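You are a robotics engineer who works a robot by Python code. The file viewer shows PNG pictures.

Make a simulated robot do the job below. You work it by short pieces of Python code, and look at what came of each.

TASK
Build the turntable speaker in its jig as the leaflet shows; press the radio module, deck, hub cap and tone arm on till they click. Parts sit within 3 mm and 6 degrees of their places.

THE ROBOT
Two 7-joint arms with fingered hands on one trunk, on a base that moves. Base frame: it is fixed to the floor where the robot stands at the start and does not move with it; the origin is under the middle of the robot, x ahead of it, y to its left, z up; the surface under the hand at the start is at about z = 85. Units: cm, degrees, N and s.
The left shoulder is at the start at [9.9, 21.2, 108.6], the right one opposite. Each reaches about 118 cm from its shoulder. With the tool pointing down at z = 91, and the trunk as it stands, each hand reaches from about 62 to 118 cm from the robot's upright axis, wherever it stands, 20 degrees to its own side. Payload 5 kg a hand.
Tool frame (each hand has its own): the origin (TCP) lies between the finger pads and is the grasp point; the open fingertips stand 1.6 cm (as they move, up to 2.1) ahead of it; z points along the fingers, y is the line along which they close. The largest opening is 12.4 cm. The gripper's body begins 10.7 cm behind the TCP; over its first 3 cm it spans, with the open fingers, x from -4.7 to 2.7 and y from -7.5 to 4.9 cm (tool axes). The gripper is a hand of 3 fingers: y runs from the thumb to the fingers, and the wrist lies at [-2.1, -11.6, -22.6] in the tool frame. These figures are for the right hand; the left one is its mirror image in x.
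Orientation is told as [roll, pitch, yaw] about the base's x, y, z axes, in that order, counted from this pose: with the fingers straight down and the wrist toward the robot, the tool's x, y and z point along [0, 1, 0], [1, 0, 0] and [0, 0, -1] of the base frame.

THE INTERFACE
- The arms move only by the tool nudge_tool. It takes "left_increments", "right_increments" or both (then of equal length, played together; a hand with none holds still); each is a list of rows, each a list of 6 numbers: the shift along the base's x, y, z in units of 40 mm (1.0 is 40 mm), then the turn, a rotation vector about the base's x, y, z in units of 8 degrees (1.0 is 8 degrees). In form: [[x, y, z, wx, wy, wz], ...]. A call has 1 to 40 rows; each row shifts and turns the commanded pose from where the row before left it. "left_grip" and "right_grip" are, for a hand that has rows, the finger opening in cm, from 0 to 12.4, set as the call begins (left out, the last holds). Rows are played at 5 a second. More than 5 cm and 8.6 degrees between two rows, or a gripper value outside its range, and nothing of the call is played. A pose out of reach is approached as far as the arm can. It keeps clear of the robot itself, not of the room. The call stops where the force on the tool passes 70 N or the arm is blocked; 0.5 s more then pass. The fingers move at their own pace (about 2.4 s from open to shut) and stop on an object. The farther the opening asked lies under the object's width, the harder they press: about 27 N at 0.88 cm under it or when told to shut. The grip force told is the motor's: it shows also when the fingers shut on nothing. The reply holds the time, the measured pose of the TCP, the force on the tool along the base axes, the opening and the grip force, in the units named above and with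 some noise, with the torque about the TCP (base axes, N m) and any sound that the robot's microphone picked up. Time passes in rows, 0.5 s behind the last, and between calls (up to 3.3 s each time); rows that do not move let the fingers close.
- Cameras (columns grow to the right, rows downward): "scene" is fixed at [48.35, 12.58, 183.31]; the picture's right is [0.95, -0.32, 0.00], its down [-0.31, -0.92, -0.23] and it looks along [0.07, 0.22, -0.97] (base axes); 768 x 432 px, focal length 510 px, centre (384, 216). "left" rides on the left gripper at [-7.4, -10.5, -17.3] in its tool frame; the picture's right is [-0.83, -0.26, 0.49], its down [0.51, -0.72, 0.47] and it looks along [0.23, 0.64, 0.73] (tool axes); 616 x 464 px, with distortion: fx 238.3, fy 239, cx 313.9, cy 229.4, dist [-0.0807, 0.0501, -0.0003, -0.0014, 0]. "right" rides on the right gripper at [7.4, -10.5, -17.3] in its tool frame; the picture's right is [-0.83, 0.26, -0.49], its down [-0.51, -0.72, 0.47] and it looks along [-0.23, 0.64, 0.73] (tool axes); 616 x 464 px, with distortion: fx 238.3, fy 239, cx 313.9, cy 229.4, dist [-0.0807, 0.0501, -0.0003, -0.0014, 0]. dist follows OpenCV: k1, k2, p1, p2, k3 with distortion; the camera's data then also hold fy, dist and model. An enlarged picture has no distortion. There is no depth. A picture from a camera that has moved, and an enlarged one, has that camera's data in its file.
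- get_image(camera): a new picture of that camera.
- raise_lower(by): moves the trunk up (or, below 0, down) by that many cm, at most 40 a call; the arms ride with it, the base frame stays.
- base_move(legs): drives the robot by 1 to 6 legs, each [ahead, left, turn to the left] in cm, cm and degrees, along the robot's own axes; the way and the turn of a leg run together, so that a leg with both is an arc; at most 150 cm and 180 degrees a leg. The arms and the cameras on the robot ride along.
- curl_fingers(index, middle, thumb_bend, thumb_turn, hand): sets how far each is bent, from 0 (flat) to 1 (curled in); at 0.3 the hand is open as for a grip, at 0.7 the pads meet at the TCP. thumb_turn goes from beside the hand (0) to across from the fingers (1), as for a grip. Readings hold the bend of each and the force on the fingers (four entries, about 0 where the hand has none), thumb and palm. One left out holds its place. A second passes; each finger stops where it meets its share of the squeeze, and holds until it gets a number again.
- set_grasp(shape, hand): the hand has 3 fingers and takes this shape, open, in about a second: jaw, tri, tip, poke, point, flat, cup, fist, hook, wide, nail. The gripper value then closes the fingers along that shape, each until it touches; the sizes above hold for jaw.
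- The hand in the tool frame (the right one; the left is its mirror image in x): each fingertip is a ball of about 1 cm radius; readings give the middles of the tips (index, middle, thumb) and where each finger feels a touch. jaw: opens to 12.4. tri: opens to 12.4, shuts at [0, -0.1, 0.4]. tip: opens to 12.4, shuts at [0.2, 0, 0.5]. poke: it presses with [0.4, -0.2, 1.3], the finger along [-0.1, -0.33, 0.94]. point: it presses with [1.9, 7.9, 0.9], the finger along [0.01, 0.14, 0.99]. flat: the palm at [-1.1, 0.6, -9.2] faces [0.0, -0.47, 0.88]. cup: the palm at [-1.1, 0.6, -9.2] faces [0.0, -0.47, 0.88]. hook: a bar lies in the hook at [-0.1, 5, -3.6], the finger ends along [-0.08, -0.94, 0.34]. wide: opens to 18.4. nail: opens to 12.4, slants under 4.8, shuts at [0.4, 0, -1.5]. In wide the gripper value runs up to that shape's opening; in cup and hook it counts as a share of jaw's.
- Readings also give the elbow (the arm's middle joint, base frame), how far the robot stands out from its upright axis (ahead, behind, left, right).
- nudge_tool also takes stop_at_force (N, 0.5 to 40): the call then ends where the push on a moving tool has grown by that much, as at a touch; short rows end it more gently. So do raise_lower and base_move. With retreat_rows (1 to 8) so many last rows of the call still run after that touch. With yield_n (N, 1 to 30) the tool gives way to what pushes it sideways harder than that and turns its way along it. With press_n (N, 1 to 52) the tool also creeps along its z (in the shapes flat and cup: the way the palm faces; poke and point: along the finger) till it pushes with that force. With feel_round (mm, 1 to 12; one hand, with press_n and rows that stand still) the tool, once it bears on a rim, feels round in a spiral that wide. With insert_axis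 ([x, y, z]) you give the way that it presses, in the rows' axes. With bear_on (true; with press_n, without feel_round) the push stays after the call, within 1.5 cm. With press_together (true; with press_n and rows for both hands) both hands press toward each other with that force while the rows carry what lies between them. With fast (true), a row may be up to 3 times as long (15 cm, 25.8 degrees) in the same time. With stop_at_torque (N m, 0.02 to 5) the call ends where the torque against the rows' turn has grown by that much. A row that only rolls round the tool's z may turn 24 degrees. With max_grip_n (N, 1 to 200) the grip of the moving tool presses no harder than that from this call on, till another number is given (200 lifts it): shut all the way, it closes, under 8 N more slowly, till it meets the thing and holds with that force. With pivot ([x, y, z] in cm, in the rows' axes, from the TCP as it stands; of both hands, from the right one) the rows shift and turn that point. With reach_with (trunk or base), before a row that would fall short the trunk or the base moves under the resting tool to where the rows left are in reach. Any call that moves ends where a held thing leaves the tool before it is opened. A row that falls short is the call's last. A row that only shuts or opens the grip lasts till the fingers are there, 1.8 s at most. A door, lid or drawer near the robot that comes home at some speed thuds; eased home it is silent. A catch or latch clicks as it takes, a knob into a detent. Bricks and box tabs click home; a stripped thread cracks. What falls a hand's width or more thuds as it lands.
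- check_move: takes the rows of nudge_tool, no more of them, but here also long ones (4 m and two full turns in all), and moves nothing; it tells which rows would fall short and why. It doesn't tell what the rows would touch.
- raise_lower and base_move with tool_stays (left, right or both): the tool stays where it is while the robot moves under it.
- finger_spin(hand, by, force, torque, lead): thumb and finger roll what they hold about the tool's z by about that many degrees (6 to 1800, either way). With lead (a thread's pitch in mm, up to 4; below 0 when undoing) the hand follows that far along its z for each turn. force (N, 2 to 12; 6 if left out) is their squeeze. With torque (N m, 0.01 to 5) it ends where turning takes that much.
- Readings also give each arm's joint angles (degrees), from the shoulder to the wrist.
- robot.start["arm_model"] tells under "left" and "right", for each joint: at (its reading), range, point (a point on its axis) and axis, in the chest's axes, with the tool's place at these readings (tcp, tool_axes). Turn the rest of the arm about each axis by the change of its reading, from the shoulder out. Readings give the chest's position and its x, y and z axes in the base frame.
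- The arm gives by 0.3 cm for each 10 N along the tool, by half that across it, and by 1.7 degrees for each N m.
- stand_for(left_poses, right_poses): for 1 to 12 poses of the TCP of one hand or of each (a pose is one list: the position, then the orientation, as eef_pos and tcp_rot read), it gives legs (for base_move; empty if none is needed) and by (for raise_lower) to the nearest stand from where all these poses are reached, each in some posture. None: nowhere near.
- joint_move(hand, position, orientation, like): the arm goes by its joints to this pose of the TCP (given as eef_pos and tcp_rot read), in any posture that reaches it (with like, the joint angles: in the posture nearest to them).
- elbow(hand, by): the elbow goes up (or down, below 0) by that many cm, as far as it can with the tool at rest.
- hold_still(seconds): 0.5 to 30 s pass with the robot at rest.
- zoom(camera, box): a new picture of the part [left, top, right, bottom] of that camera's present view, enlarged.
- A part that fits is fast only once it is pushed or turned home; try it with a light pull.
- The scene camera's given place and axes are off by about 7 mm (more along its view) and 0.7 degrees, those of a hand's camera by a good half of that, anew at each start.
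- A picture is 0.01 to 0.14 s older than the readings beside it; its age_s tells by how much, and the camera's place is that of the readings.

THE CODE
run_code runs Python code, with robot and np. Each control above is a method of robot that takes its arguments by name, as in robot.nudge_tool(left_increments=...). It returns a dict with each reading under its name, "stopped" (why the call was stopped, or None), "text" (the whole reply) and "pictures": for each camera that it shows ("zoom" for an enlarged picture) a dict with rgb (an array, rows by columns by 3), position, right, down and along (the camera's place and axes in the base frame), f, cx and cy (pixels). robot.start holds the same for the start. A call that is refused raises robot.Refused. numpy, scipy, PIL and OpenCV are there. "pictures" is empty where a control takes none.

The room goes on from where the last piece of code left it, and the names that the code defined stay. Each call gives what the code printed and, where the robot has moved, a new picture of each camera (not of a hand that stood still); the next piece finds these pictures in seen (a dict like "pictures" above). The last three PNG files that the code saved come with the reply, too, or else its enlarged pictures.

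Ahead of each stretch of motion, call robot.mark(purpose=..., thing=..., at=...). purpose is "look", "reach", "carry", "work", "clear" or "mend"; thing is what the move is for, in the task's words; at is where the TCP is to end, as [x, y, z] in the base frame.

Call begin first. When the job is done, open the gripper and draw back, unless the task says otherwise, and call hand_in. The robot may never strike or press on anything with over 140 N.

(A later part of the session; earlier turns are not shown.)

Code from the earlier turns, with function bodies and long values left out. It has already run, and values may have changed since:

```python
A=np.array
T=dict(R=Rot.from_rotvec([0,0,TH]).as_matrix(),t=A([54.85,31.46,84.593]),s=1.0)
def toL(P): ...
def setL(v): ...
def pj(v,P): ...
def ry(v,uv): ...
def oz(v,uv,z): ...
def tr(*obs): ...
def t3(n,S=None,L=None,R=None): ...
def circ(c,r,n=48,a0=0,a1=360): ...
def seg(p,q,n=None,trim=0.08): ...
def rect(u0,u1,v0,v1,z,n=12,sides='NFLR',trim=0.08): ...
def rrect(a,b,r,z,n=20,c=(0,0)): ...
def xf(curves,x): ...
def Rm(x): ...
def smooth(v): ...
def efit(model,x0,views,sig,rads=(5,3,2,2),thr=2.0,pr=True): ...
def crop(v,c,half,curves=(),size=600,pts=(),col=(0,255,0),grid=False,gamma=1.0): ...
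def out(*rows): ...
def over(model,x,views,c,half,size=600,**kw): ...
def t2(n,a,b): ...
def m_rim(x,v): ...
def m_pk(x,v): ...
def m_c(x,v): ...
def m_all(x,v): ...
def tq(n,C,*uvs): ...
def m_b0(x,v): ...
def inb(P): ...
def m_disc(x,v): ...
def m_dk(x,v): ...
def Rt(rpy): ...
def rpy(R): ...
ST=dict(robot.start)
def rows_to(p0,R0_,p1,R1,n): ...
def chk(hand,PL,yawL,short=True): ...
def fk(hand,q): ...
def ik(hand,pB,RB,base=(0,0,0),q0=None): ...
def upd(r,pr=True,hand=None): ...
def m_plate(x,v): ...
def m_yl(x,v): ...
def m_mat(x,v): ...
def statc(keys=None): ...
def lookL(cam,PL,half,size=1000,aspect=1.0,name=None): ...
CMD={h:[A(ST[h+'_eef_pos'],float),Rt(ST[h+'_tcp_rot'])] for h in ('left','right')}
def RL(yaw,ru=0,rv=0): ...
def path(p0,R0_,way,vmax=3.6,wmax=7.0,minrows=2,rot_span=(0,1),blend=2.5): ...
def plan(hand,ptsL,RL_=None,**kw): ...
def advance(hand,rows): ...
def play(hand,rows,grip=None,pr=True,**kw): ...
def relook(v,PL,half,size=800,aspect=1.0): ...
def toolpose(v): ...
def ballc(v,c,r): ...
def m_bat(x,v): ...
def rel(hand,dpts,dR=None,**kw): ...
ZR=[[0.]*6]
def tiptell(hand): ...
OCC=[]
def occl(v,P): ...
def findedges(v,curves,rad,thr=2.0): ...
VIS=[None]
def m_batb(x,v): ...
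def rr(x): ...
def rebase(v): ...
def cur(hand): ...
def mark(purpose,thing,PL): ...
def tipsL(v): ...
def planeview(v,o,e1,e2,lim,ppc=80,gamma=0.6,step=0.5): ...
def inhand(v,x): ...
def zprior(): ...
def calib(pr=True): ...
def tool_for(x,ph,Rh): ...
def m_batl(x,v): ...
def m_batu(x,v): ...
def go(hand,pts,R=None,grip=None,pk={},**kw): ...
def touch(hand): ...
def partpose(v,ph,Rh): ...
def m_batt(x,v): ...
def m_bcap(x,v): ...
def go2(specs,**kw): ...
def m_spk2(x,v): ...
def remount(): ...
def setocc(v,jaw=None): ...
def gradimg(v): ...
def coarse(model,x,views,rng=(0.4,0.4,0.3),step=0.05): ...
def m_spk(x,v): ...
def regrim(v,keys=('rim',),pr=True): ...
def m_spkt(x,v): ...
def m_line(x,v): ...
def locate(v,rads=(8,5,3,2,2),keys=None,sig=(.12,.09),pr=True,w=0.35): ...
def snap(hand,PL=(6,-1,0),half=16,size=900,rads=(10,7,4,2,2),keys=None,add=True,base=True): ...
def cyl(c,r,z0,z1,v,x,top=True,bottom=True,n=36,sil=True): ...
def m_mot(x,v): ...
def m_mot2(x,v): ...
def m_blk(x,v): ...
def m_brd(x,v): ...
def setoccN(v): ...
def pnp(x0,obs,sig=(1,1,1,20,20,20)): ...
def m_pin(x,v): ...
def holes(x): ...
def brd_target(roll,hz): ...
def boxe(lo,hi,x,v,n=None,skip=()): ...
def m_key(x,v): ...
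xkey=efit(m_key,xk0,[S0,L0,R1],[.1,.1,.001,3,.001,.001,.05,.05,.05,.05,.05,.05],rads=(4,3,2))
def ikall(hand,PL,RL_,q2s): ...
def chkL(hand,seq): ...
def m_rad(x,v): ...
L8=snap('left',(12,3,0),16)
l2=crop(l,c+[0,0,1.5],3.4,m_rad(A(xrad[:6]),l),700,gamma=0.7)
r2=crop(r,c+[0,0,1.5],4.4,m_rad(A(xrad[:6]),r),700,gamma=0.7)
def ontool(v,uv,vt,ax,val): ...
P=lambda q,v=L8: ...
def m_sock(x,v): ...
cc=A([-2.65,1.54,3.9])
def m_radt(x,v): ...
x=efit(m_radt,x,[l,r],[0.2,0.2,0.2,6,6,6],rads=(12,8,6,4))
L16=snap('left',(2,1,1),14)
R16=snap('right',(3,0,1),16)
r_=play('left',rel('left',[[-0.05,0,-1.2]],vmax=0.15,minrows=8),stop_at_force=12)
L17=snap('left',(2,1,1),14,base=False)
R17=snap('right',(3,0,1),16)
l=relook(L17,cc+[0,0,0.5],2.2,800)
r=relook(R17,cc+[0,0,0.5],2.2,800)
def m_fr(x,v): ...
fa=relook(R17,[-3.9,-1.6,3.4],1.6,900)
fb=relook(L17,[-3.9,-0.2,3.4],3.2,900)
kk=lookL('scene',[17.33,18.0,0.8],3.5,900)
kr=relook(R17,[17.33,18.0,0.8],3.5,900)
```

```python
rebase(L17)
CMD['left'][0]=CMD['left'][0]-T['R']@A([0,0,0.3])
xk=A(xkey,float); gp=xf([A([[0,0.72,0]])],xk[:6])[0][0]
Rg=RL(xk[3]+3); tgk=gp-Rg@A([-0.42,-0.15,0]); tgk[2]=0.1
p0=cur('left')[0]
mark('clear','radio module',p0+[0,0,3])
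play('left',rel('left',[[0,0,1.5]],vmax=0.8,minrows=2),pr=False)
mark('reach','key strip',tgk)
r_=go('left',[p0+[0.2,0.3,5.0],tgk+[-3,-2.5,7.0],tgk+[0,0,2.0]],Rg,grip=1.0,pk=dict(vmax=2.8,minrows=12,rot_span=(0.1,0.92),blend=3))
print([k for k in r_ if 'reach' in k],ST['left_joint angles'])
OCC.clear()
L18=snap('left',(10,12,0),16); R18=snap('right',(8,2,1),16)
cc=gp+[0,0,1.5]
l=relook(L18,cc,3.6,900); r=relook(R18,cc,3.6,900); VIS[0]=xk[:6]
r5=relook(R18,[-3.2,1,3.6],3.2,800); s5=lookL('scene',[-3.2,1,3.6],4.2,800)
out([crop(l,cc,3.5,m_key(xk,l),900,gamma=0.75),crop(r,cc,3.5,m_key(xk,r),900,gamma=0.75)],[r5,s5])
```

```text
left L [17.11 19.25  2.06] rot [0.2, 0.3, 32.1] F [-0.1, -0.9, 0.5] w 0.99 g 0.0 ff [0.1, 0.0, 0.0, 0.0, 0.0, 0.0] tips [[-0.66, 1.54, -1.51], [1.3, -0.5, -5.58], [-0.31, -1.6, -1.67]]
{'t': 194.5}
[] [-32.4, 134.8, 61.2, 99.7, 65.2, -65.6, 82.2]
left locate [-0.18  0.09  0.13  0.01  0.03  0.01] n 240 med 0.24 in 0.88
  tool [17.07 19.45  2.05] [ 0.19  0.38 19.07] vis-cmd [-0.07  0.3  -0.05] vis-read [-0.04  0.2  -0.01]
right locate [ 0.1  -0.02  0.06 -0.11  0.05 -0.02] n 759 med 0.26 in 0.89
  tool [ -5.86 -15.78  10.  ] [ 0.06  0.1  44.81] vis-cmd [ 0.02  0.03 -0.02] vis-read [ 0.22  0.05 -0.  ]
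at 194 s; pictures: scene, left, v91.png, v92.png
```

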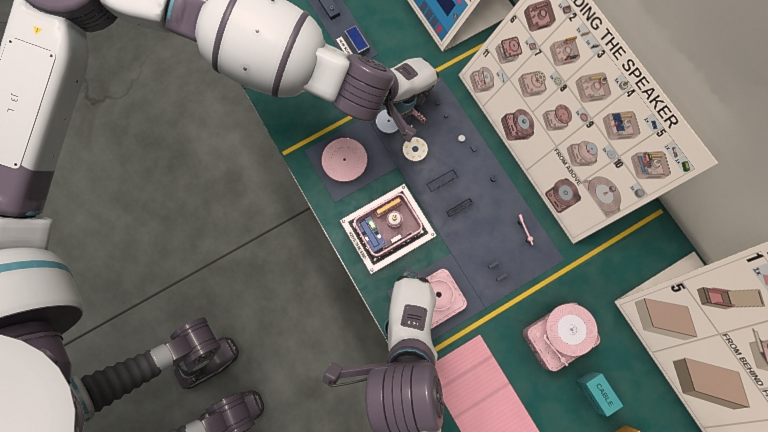

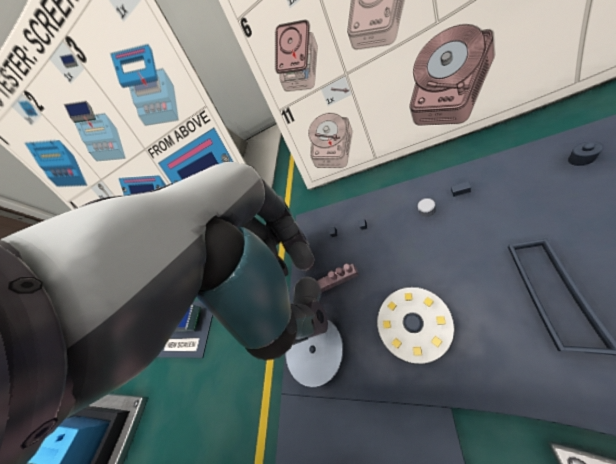

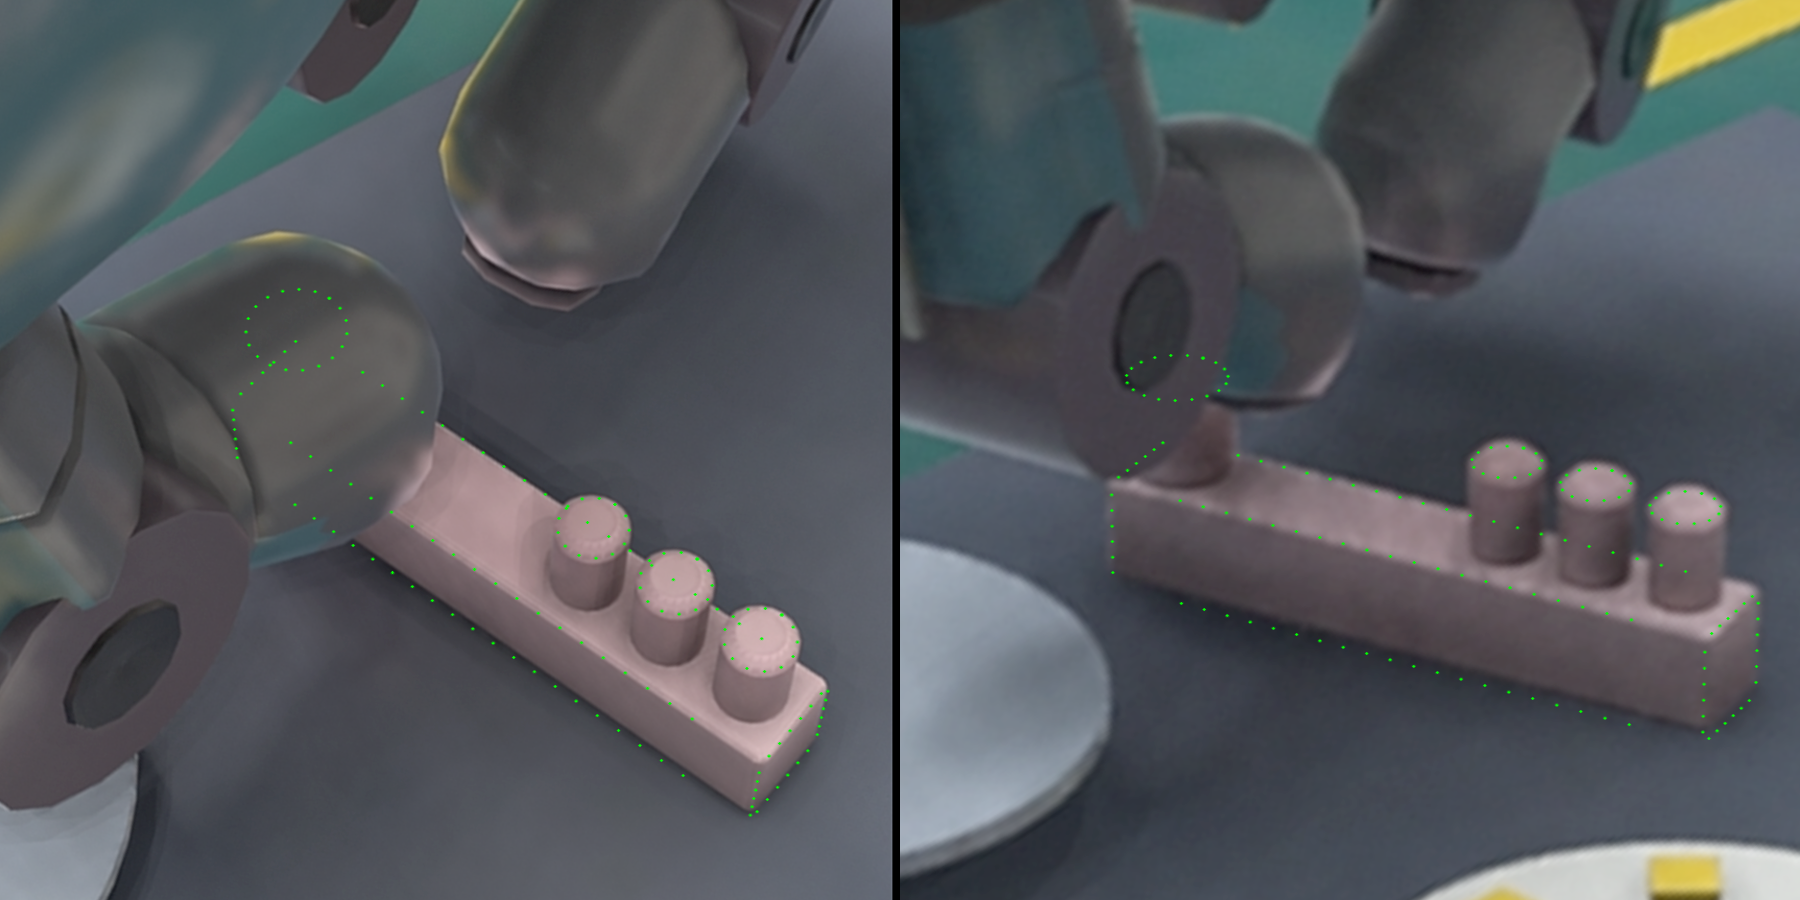

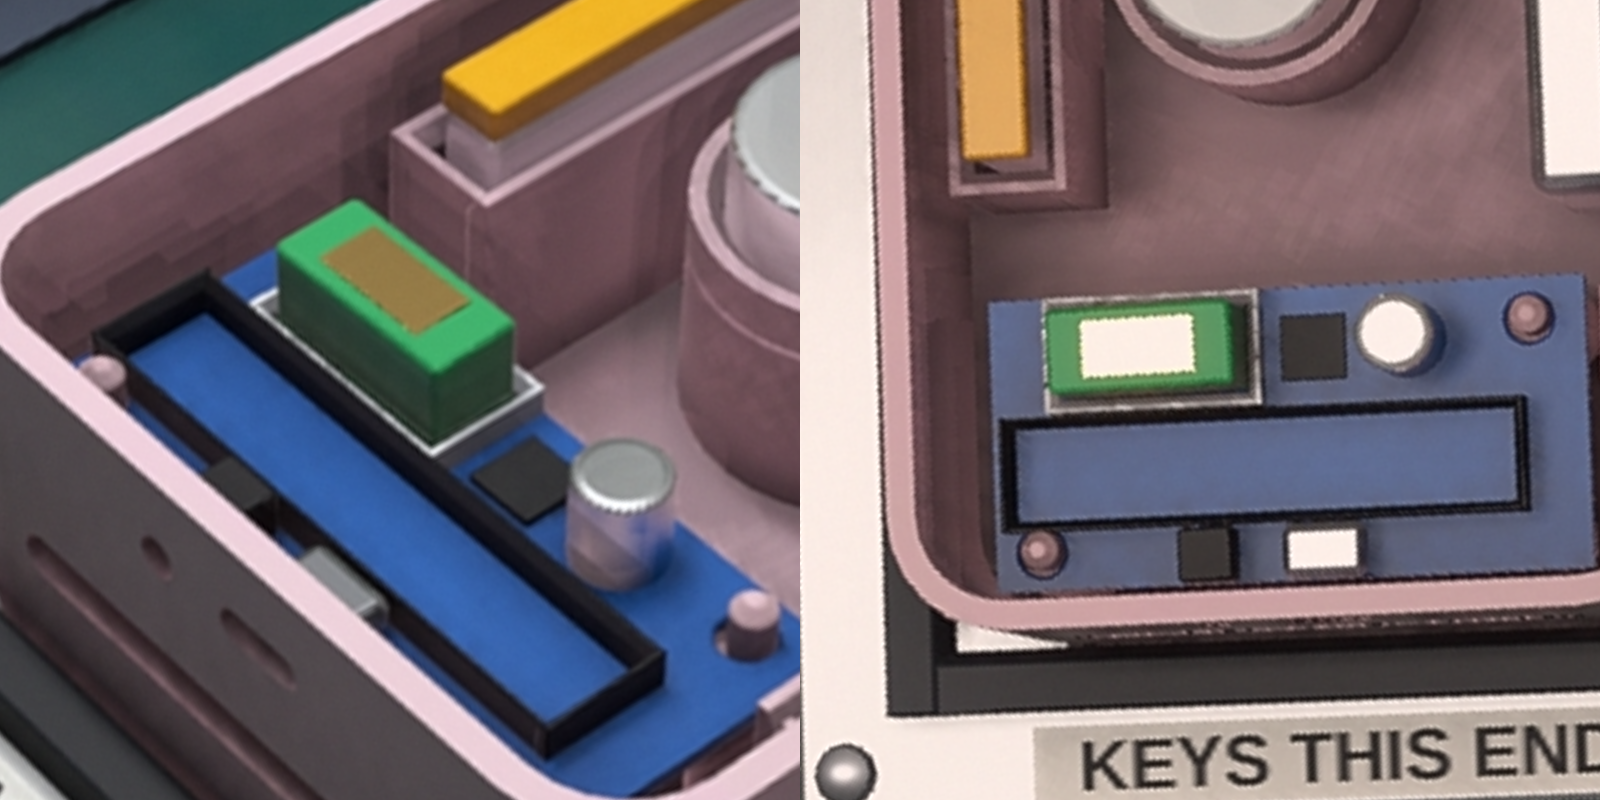

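```python
OCC.clear()
def m_fro(x,v):
    a,b=x[4],x[5]; o=[]
    # outer top edges that are outlines from this camera; bottom edges on the near sides
    cam=v['p']-A(x[:3])
    for p,q,nrm in (((-a,-b),(-a,b),(-1,0)),((a,-b),(a,b),(1,0)),((-a,-b),(a,-b),(0,-1)),((-a,b),(a,b),(0,1))):
        z=-x[6] if cam[:2]@A(nrm)>0 else 0
        o.append(seg([*p,z],[*q,z],24 if p[0]==q[0] else 8,0.1))
    return xf(o,x[:4])
xfr=efit(m_fro,[-3.93,0.38,3.53,0.1,0.6,2.81,0.33],[r5,s5],[0.1,0.1,0.03,2,0.03,0.03,0.02],rads=(8,6,4,3))
x=A([-2.67,1.55,3.15,0,0,0]); VIS[0]=x
xr3=efit(m_radt,x,[r5,s5],[0.2,0.2,0.2,6,6,6],rads=(8,6,4)); 
out([crop(r5,[-3.2,1,3.6],3.1,m_fro(xfr,r5)+m_radt(xr3,r5),900,gamma=0.7),crop(s5,[-3.2,1,3.6],4.1,m_fro(xfr,s5)+m_radt(xr3,s5),900,gamma=0.7)])
lc=crop(l,cc,3.5,size=900); rc=crop(r,cc,3.5,size=900)
for a_,b_ in (((465,258),(467,272)),((568,309),(552,294)),((600,291),(580,275))):
    P_,e=tr((lc,a_),(rc,b_)); print((L18['tR'].T@(P_-L18['tp'])).round(2),e)
```

```text
[-3.93   0.365  3.571  0.19   0.602  2.819  0.337] | n [57, 64] of [64, 64] med 0.46 sd [0.003 0.004 0.007 0.06  0.003 0.003 0.009]
[-2.636  1.572  3.081 -0.905 -0.369 -0.07 ] | n [56, 57] of [59, 59] med 1.18 sd [0.008 0.007 0.006 0.192 0.293 0.452]
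[-0.29  0.76 -0.51] [13.3 13. ]
[-1.09  0.86 -0.43] [1.4 1.4]
[-1.23  1.08 -0.53] [1.3 1.3]
at 194 s; pictures: v93.png
```

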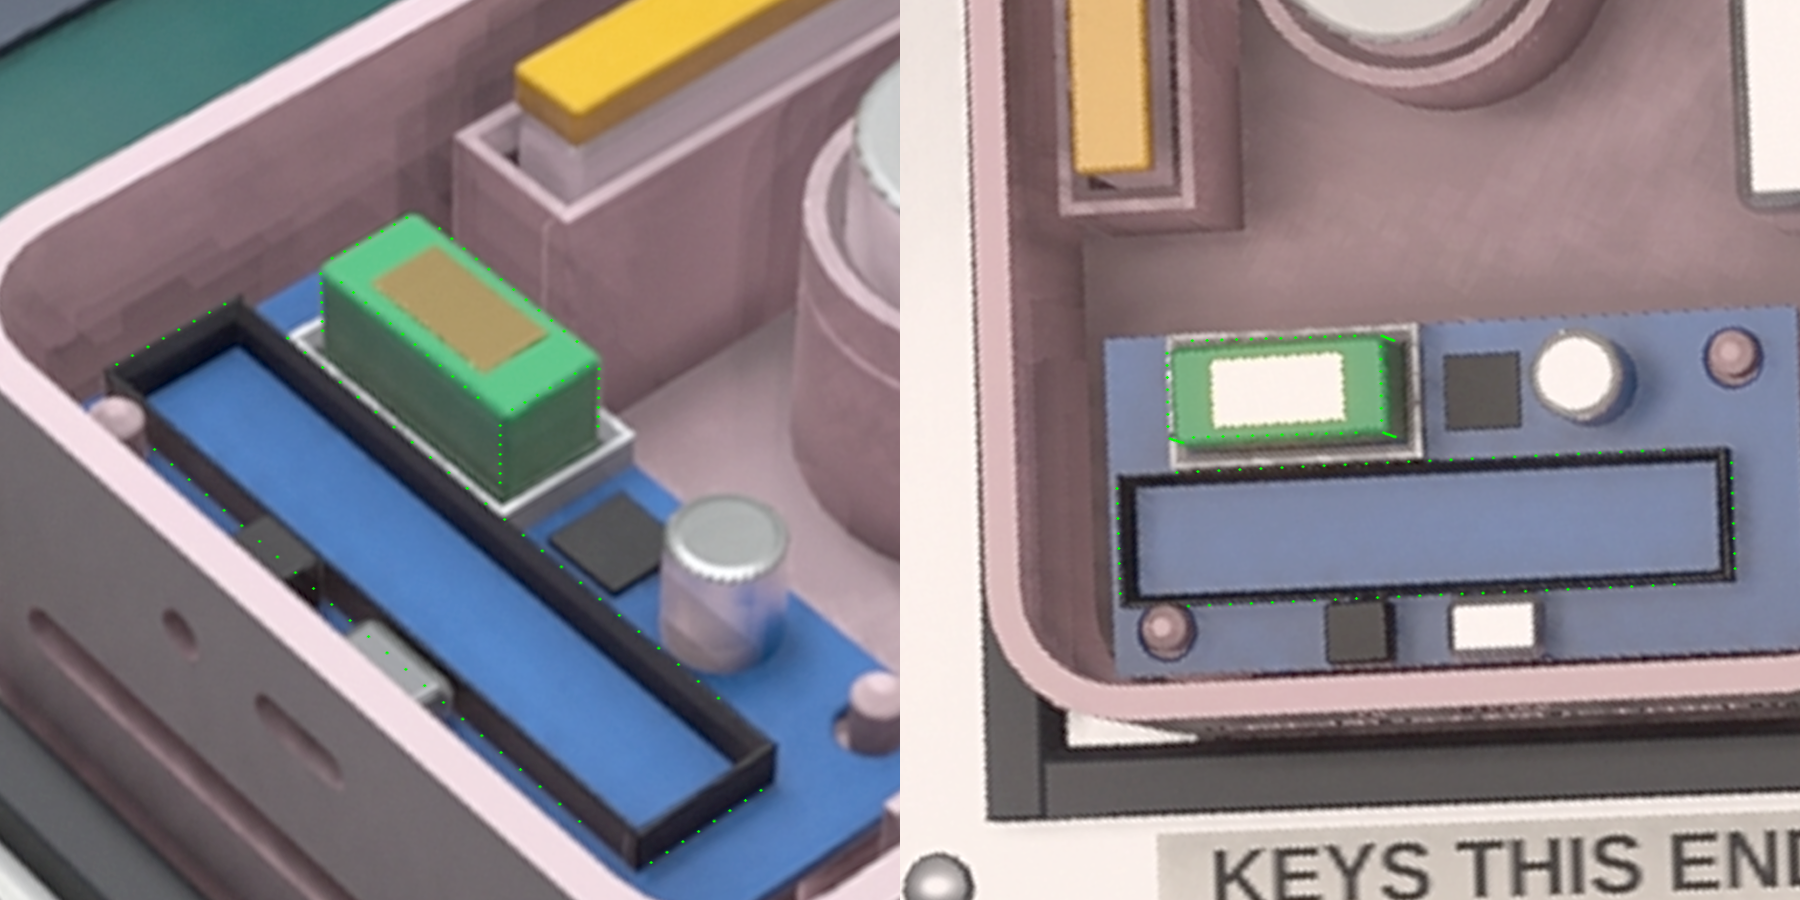

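```python
gp=xf([A([[0,0.68,0]])],xk[:6])[0][0]
tgk=gp-Rg@A([-0.46,-0.15,0]); tgk[2]=0.07
mark('reach','key strip',tgk)
go('left',[tgk+[0,0,1.3],tgk],Rg,pk=dict(vmax=0.8,minrows=4,blend=0.4),stop_at_force=4)
OCC.clear()
L19=snap('left',(10,12,0),16); R19=snap('right',(8,2,1),16)
cc=gp+[0,-0.5,1.0]
l=relook(L19,cc,3.0,900); r=relook(R19,cc,3.0,900); VIS[0]=xk[:6]
print(inhand(L19,A([*gp[:2],0,xk[3],0,0]))[0])
out([crop(l,cc,2.9,m_key(xk,l),900,gamma=0.75),crop(r,cc,2.9,m_key(xk,r),900,gamma=0.75)])
```

```text
left L [17.22 18.94  0.02] rot [-0.2, -0.1, 31.9] F [-1.2, -0.3, 0.0] w 0.99 g 0.1 ff [0.0, 0.0, 0.0, 0.0, 0.0, 0.0] tips [[-0.66, 1.54, -1.51], [1.3, -0.5, -5.58], [-0.31, -1.6, -1.67]]
{'t': 195.8}
left locate [-0.2   0.15  0.12  0.03  0.05 -0.02] n 212 med 0.23 in 0.86
  tool [17.11 19.03  0.11] [-0.19 -0.01 19.03] vis-cmd [-0.02 -0.12  0.04] vis-read [-0.11  0.09  0.09]
right locate [ 0.09 -0.02  0.07 -0.12  0.06 -0.01] n 751 med 0.32 in 0.87
  tool [ -5.89 -15.78  10.02] [ 0.06  0.11 44.8 ] vis-cmd [-0.02  0.    0.02] vis-read [0.17 0.06 0.04]
[-0.356 -0.089  0.109]
at 196 s; pictures: scene, left, v94.png
```

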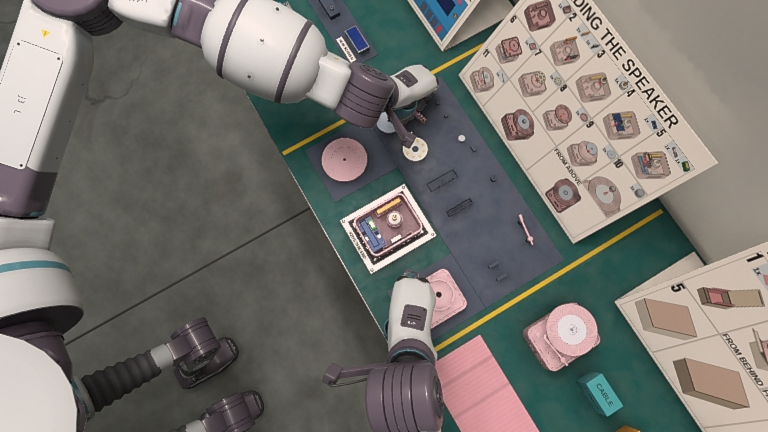

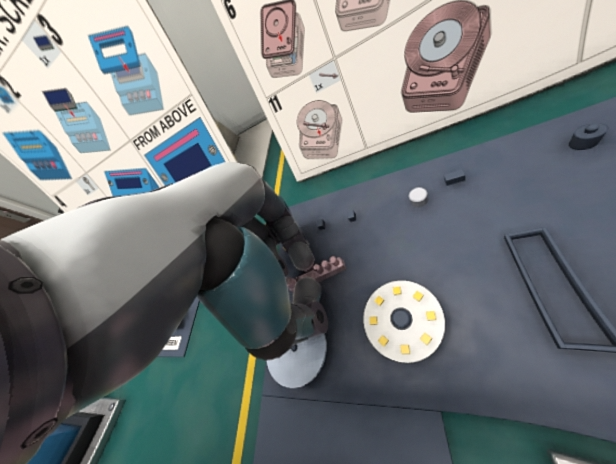

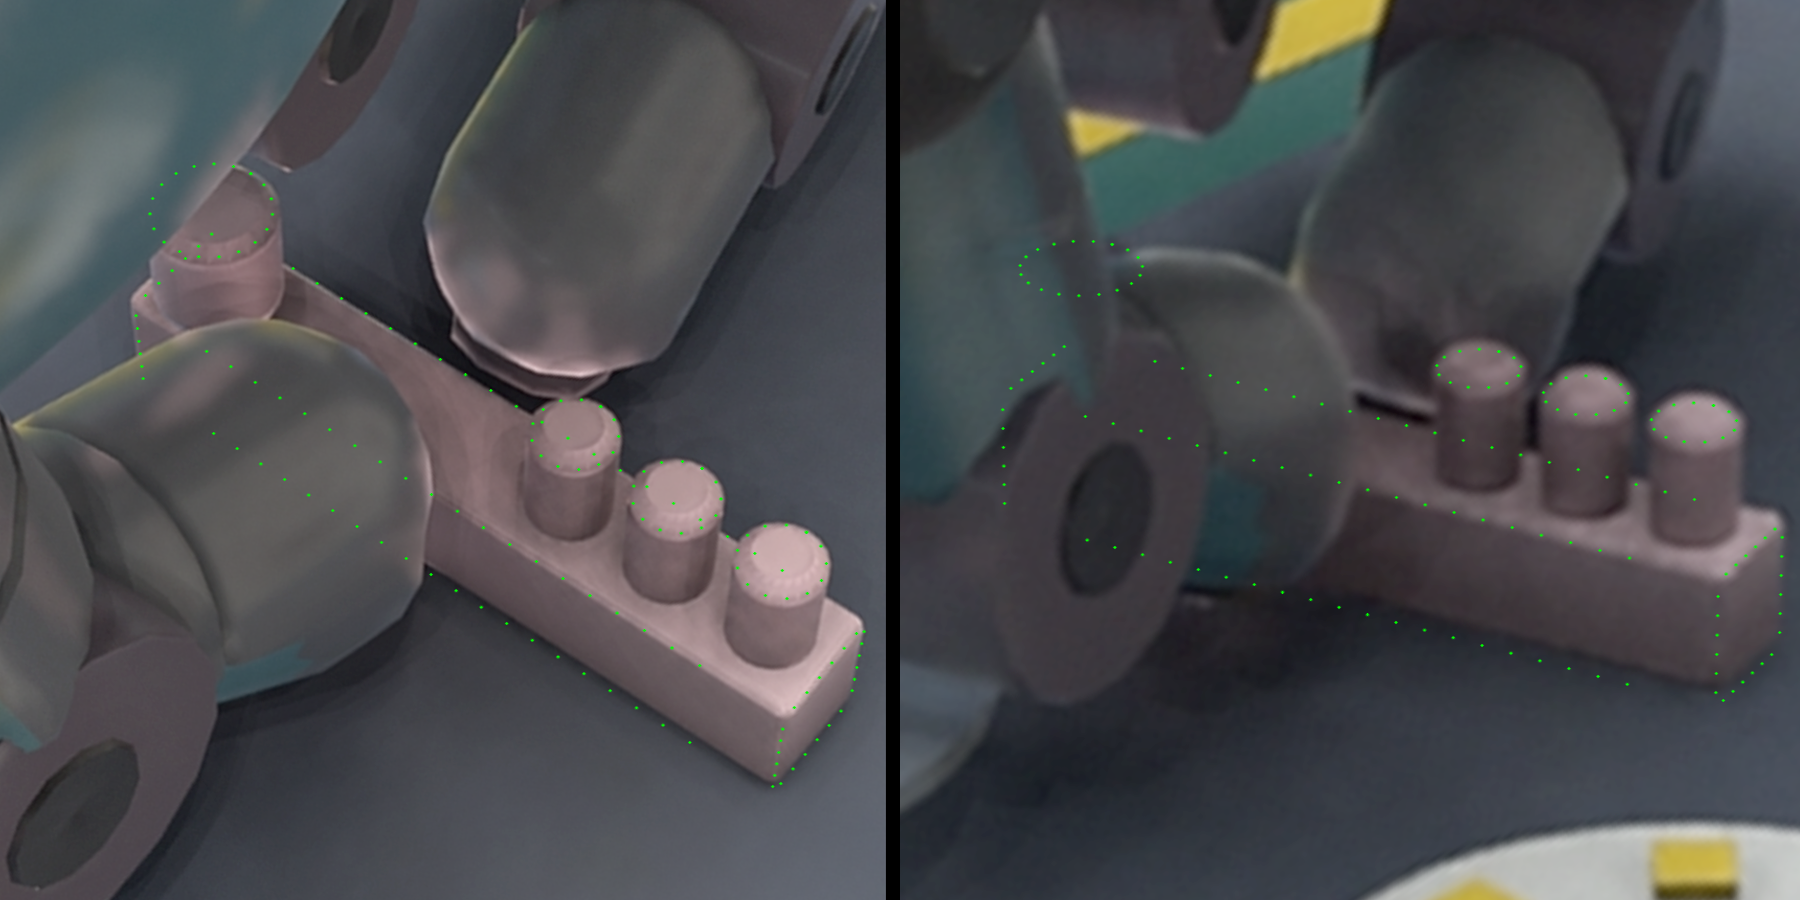

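```python
play('left',ZR*6,grip=0,max_grip_n=5); touch('left')
OCC.clear()
L20=snap('left',(10,12,0),16); R20=snap('right',(8,2,1),16)
l=relook(L20,cc,3.0,900); r=relook(R20,cc,3.0,900)
def m_k(x,v): return m_key(np.r_[x,xk[6:]],v)
x=xk[:6].copy(); VIS[0]=x; setoccN(L20)
x=coarse(m_k,x,[l,r],(0.3,0.3,0.0)); 
x=efit(m_k,x,[l,r],[0.2,0.2,0.1,6,3,3],rads=(14,9,6,4)); VIS[0]=x
print(inhand(L20,x)[0])
out([crop(l,cc,2.9,m_k(x,l),900,gamma=0.75),crop(r,cc,2.9,m_k(x,r),900,gamma=0.75)])
```

```text
left L [17.18 18.95  0.07] rot [-0.2, -0.1, 32.0] F [-0.1, 0.3, 0.4] w 0.33 g 4.7 ff [4.0, 0.0, 0.0, 0.0, 4.0, 0.1] tips [[-0.6, 1.11, -1.36], [1.22, -0.47, -6.74], [-0.31, -1.3, -1.75]]
{'t': 197.9}
touch [[0.0, 0.39, -0.65], None, [0.18, -0.51, -0.64]]
left locate [-0.16  0.13  0.08  0.06  0.07 -0.  ] n 210 med 0.23 in 0.86
  tool [17.11 19.02  0.11] [-0.2  -0.02 19.05] vis-cmd [-0. -0.  0.] vis-read [-0.07  0.07  0.04]
right locate [ 0.09 -0.01  0.06 -0.1   0.06 -0.02] n 739 med 0.31 in 0.87
  tool [ -5.88 -15.79  10.01] [ 0.08  0.1  44.8 ] vis-cmd [ 0.01 -0.01 -0.01] vis-read [0.2  0.04 0.01]
[17.238 17.979  0.077 13.916  2.907 -3.11 ] | n [89, 46] of [158, 158] med 1.05 sd [0.004 0.004 0.006 0.103 0.13  0.129]
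[-1.029 -0.223  0.038]
at 198 s; pictures: scene, left, v95.png
```

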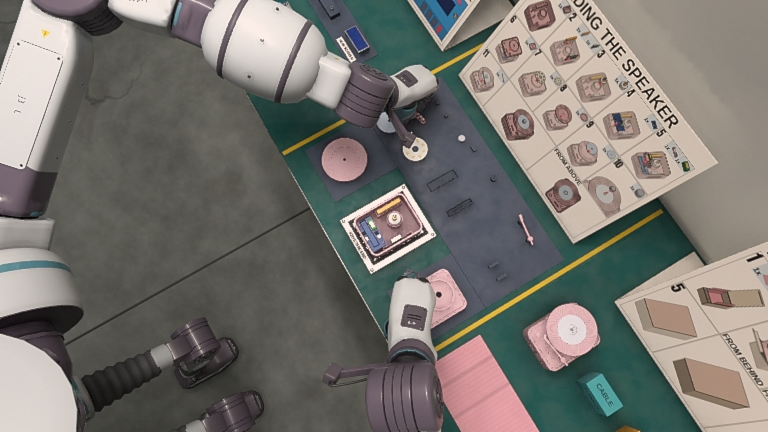

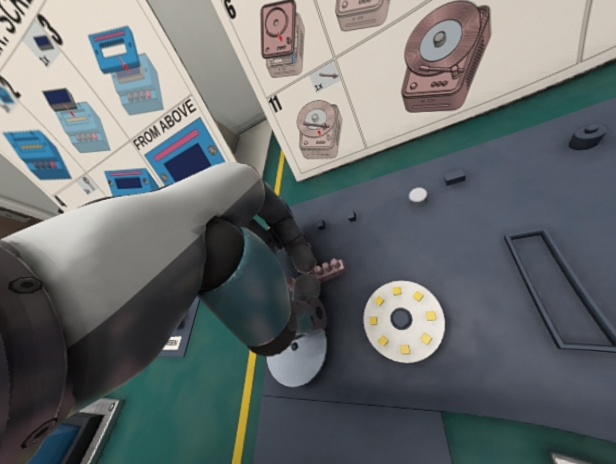

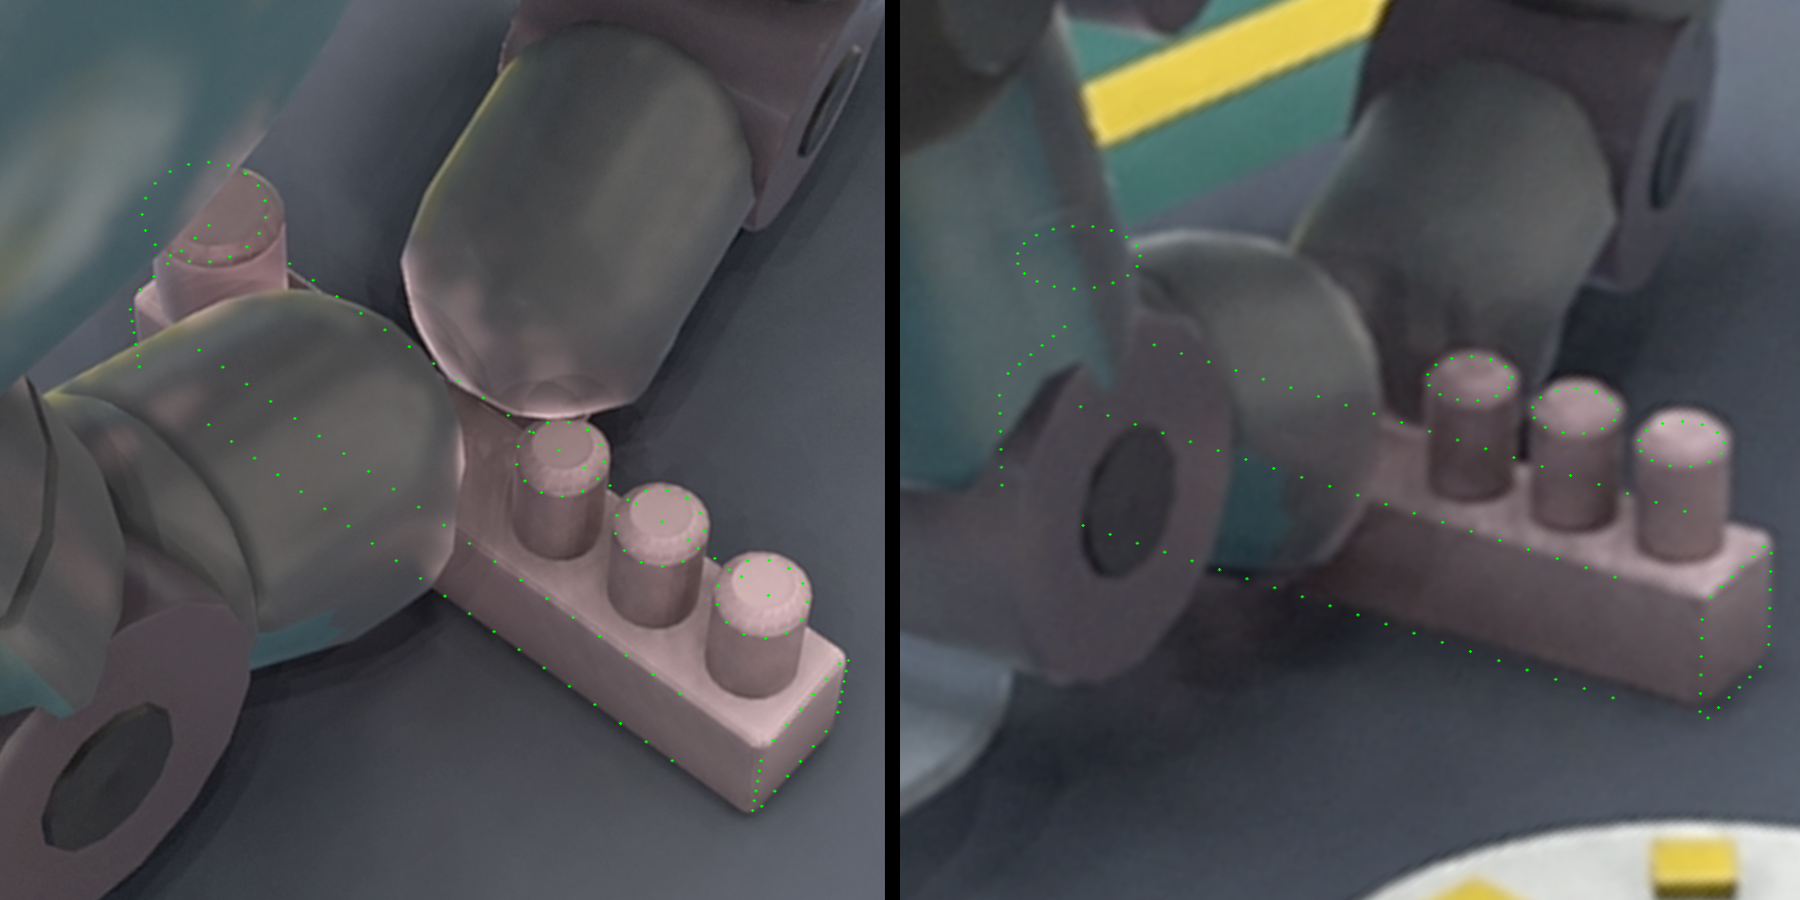

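```python
mark('carry','key strip',[-3.8,1.4,3.9])
play('left',rel('left',[[0,0,1.2]],vmax=0.6,minrows=3)); touch('left')
OCC.clear()
L21=snap('left',(10,12,0),16); R21=snap('right',(8,2,1),16)
cc=gp+[0,-0.5,2.1]
l=relook(L21,cc,3.0,900); r=relook(R21,cc,3.0,900)
def m_k2(x,v):
    R=Rm(VIS[0]); cam=(v['p']-A(VIS[0][:3]))@R; a,b,t=0.445,2.62,0.925
    o=[seg([-a,-b,t],[-a,-0.2,t],14,0.05),seg([-a,-b,0.07],[-a,-0.2,0.07],14,0.05),seg([-a,-b,t],[a,-b,t],6,0.15),seg([-a,-b,0.07],[a,-b,0.07],6,0.15),
       seg([a,-b,0.07],[a,-b,t],6,0.15),seg([-a,-b,0.07],[-a,-b,t],6,0.15),seg([a,-b,t],[a,-2.25,t],3,0.1)]
    az=np.degrees(np.arctan2(cam[1],cam[0]))
    for i in range(3):
        cy=-0.664-0.77*i
        o.append(circ([0,cy,1.73],0.265,8,az+110,az+250)); o.append(circ([0,cy,t+0.01],0.28,8,az-70,az+70))
    if v['cam']=='left' and KN[0]:
        o+=[seg([a,1.3,t],[a,2.0,t],4,0.1),seg([-a,b,0.5],[-a,b,t],4,0.1),seg([-a,b,t],[-0.2,b,t],3,0.1),circ([0,2.279,1.72],0.41,8,az+30,az+150)]
    return xf(o,x)
KN=[True]
x=A([17.25,17.97,1.15,14,0,0]); VIS[0]=x; OCC.clear()
x=coarse(m_k2,x,[l,r],(0.2,0.2,0.2),0.04); 
x=efit(m_k2,x,[l,r],[0.2,0.2,0.2,6,6,6],rads=(14,9,6,4)); VIS[0]=x
print(inhand(L21,x)[0])
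out([crop(l,cc,2.9,m_k2(x,l),900,gamma=0.75),crop(r,cc,2.9,m_k2(x,r),900,gamma=0.75)])
```

```text
left L [17.04 18.85  1.2 ] rot [-0.3, 0.0, 32.0] F [0.1, -0.6, 0.4] w 0.33 g 5.3 ff [4.0, 0.0, 0.1, 0.1, 4.0, 0.1] tips [[-0.6, 1.11, -1.36], [1.25, -0.31, -6.83], [-0.31, -1.3, -1.75]]
{'t': 198.9}
touch [[0.07, 0.4, -0.57], None, [0.18, -0.5, -0.71]]
left locate [-0.1   0.1   0.05  0.04  0.07  0.01] n 228 med 0.31 in 0.8
  tool [16.96 19.08  1.26] [-0.23  0.03 19.07] vis-cmd [-0.16  0.05 -0.05] vis-read [-0.09  0.23  0.06]
right locate [ 0.1  -0.02  0.06 -0.12  0.06  0.  ] n 752 med 0.31 in 0.88
  tool [ -5.87 -15.79  10.01] [ 0.07  0.1  44.82] vis-cmd [ 0.01 -0.01 -0.  ] vis-read [0.22 0.05 0.01]
[17.032 18.005  1.172 12.49   1.112  0.969] | n [117, 82] of [122, 103] med 0.98 sd [0.004 0.003 0.005 0.097 0.128 0.147]
[-1.039 -0.279  0.096]
at 199 s; pictures: scene, left, v96.png
```

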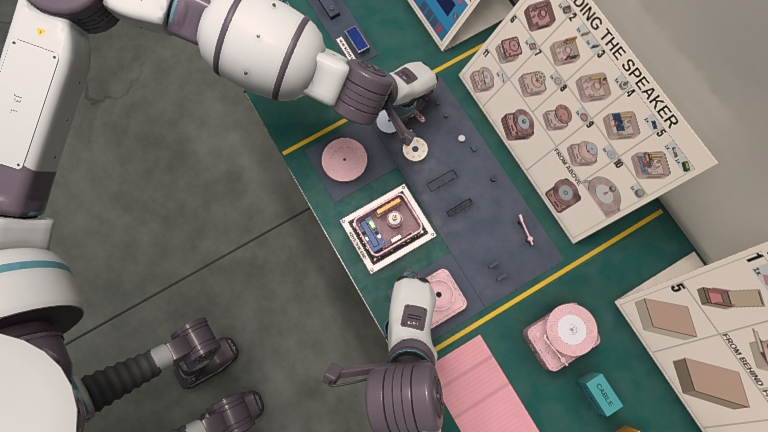

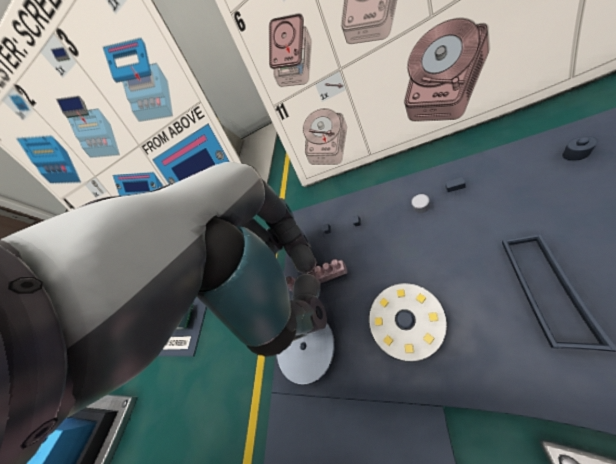

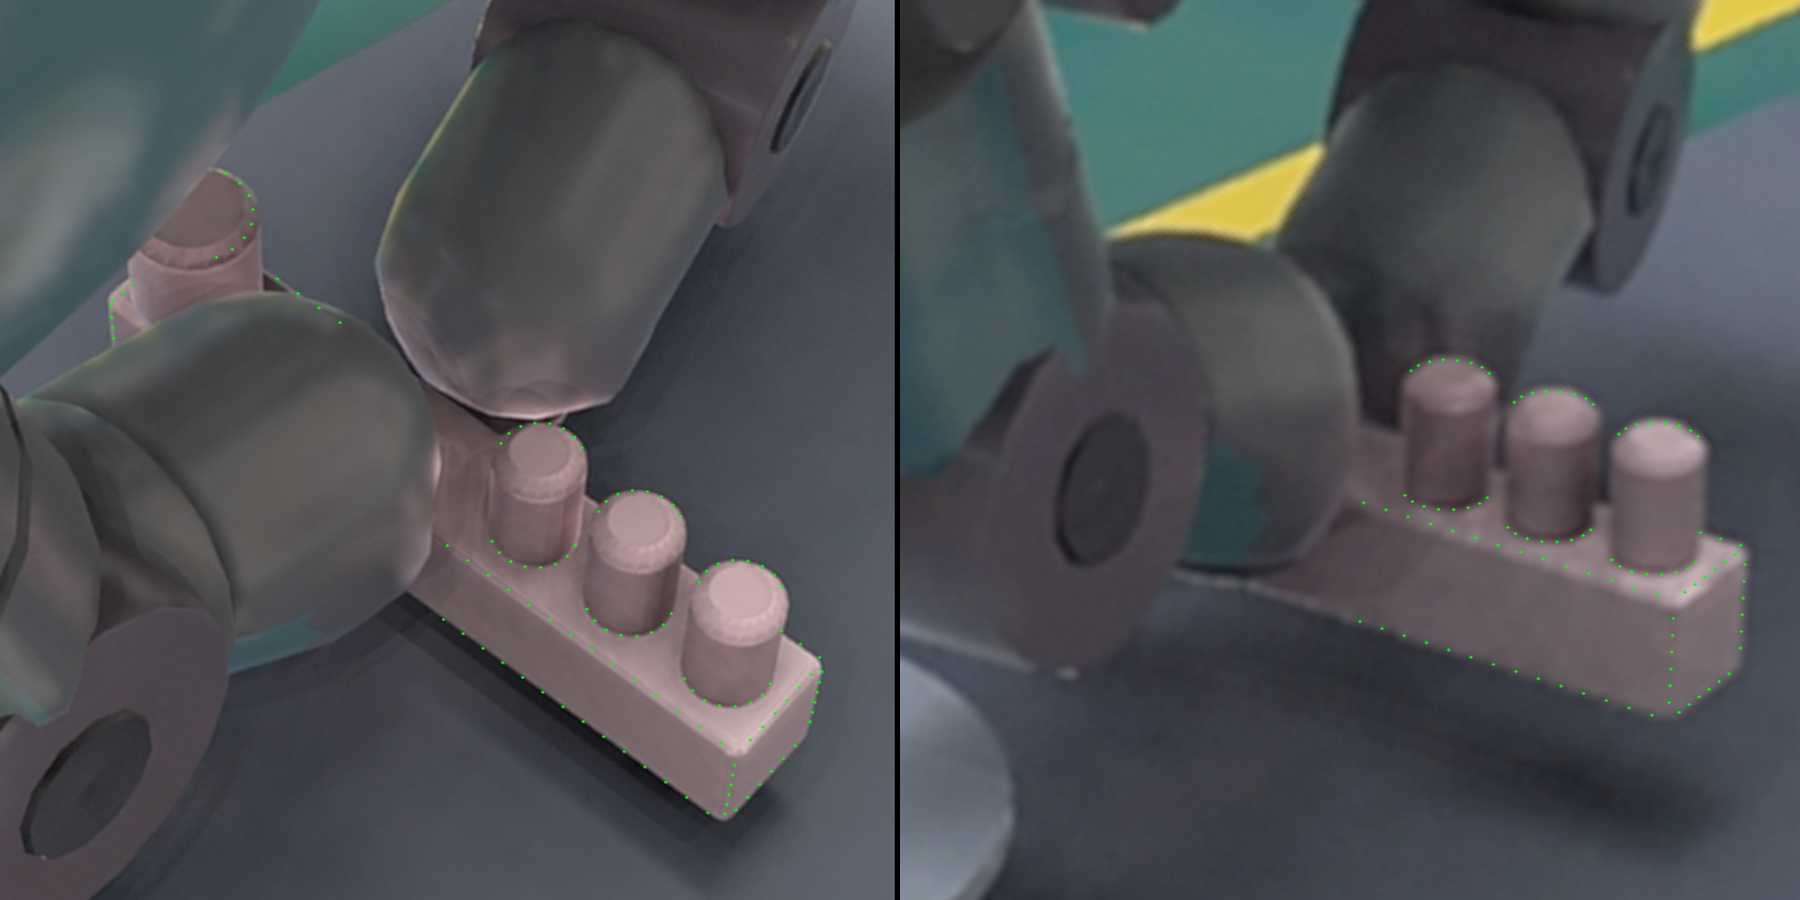

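```python
ph,Rh=inhand(L21,x)
xt=A([xfr[0],xfr[1],4.3,xfr[3],0,0])
tg,Rg=tool_for(xt,ph,Rh); print(tg,rpy(Rg))
p0=cur('left')[0]
mark('carry','key strip',tg-[0,0,0.5])
r_=go('left',[p0+[-1.5,-1.2,4.0],[3,8.5,7.2],tg+[0.3,0.8,2.8],tg],Rg,pk=dict(vmax=2.2,minrows=12,rot_span=(0.05,0.8),blend=3))
touch('left'); print([k for k in r_ if 'reach' in k])
OCC.clear()
L22=snap('left',(2,0,1),14); R22=snap('right',(3,0,1),16)
cc=A([-3.9,0.1,4.4])
l=relook(L22,cc,3.5,900); r=relook(R22,cc,3.5,900)
x=partpose(L22,ph,Rh); print(x); VIS[0]=x
x=efit(m_k2,x,[l,r],[0.2,0.2,0.2,6,6,6],rads=(14,9,6,4)); VIS[0]=x
out([crop(l,cc,3.4,m_k2(x,l)+m_fro(xfr,l),900,gamma=0.75),crop(r,cc,3.4,m_k2(x,r)+m_fro(xfr,r),900,gamma=0.75)])
```

```text
[-3.777  1.432  4.369] [-1.598 -0.524  6.781]
left L [-3.78  1.28  4.33] rot [-1.5, -0.6, 19.7] F [0.1, 0.5, 0.1] w 0.33 g 5.0 ff [3.8, 0.0, 0.0, 0.0, 4.0, 0.0] tips [[-0.6, 1.11, -1.36], [1.25, -0.31, -6.83], [-0.22, -1.22, -1.65]]
{'t': 203.0}
touch [[0.01, 0.4, -0.64], None, [0.14, -0.48, -0.69]]
[]
left locate [-0.08  0.13  0.02 -0.02  0.03 -0.03] n 621 med 0.29 in 0.88
  tool [-3.66  1.48  4.45] [-1.51 -0.61  6.6 ] vis-cmd [0.11 0.04 0.08] vis-read [0.12 0.19 0.12]
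right locate [ 0.1  -0.03  0.06 -0.1   0.06  0.02] n 606 med 0.31 in 0.88
  tool [ -5.86 -15.8   10.01] [ 0.07  0.1  44.83] vis-cmd [ 0.01 -0.01 -0.  ] vis-read [0.21 0.04 0.  ]
[-3.819  0.41   4.377  0.009  0.093 -0.072]
[-3.829  0.427  4.365 -0.211  1.3    0.318] | n [115, 92] of [122, 103] med 0.94 sd [0.006 0.005 0.008 0.097 0.143 0.168]
at 203 s; pictures: scene, left, v97.png
```

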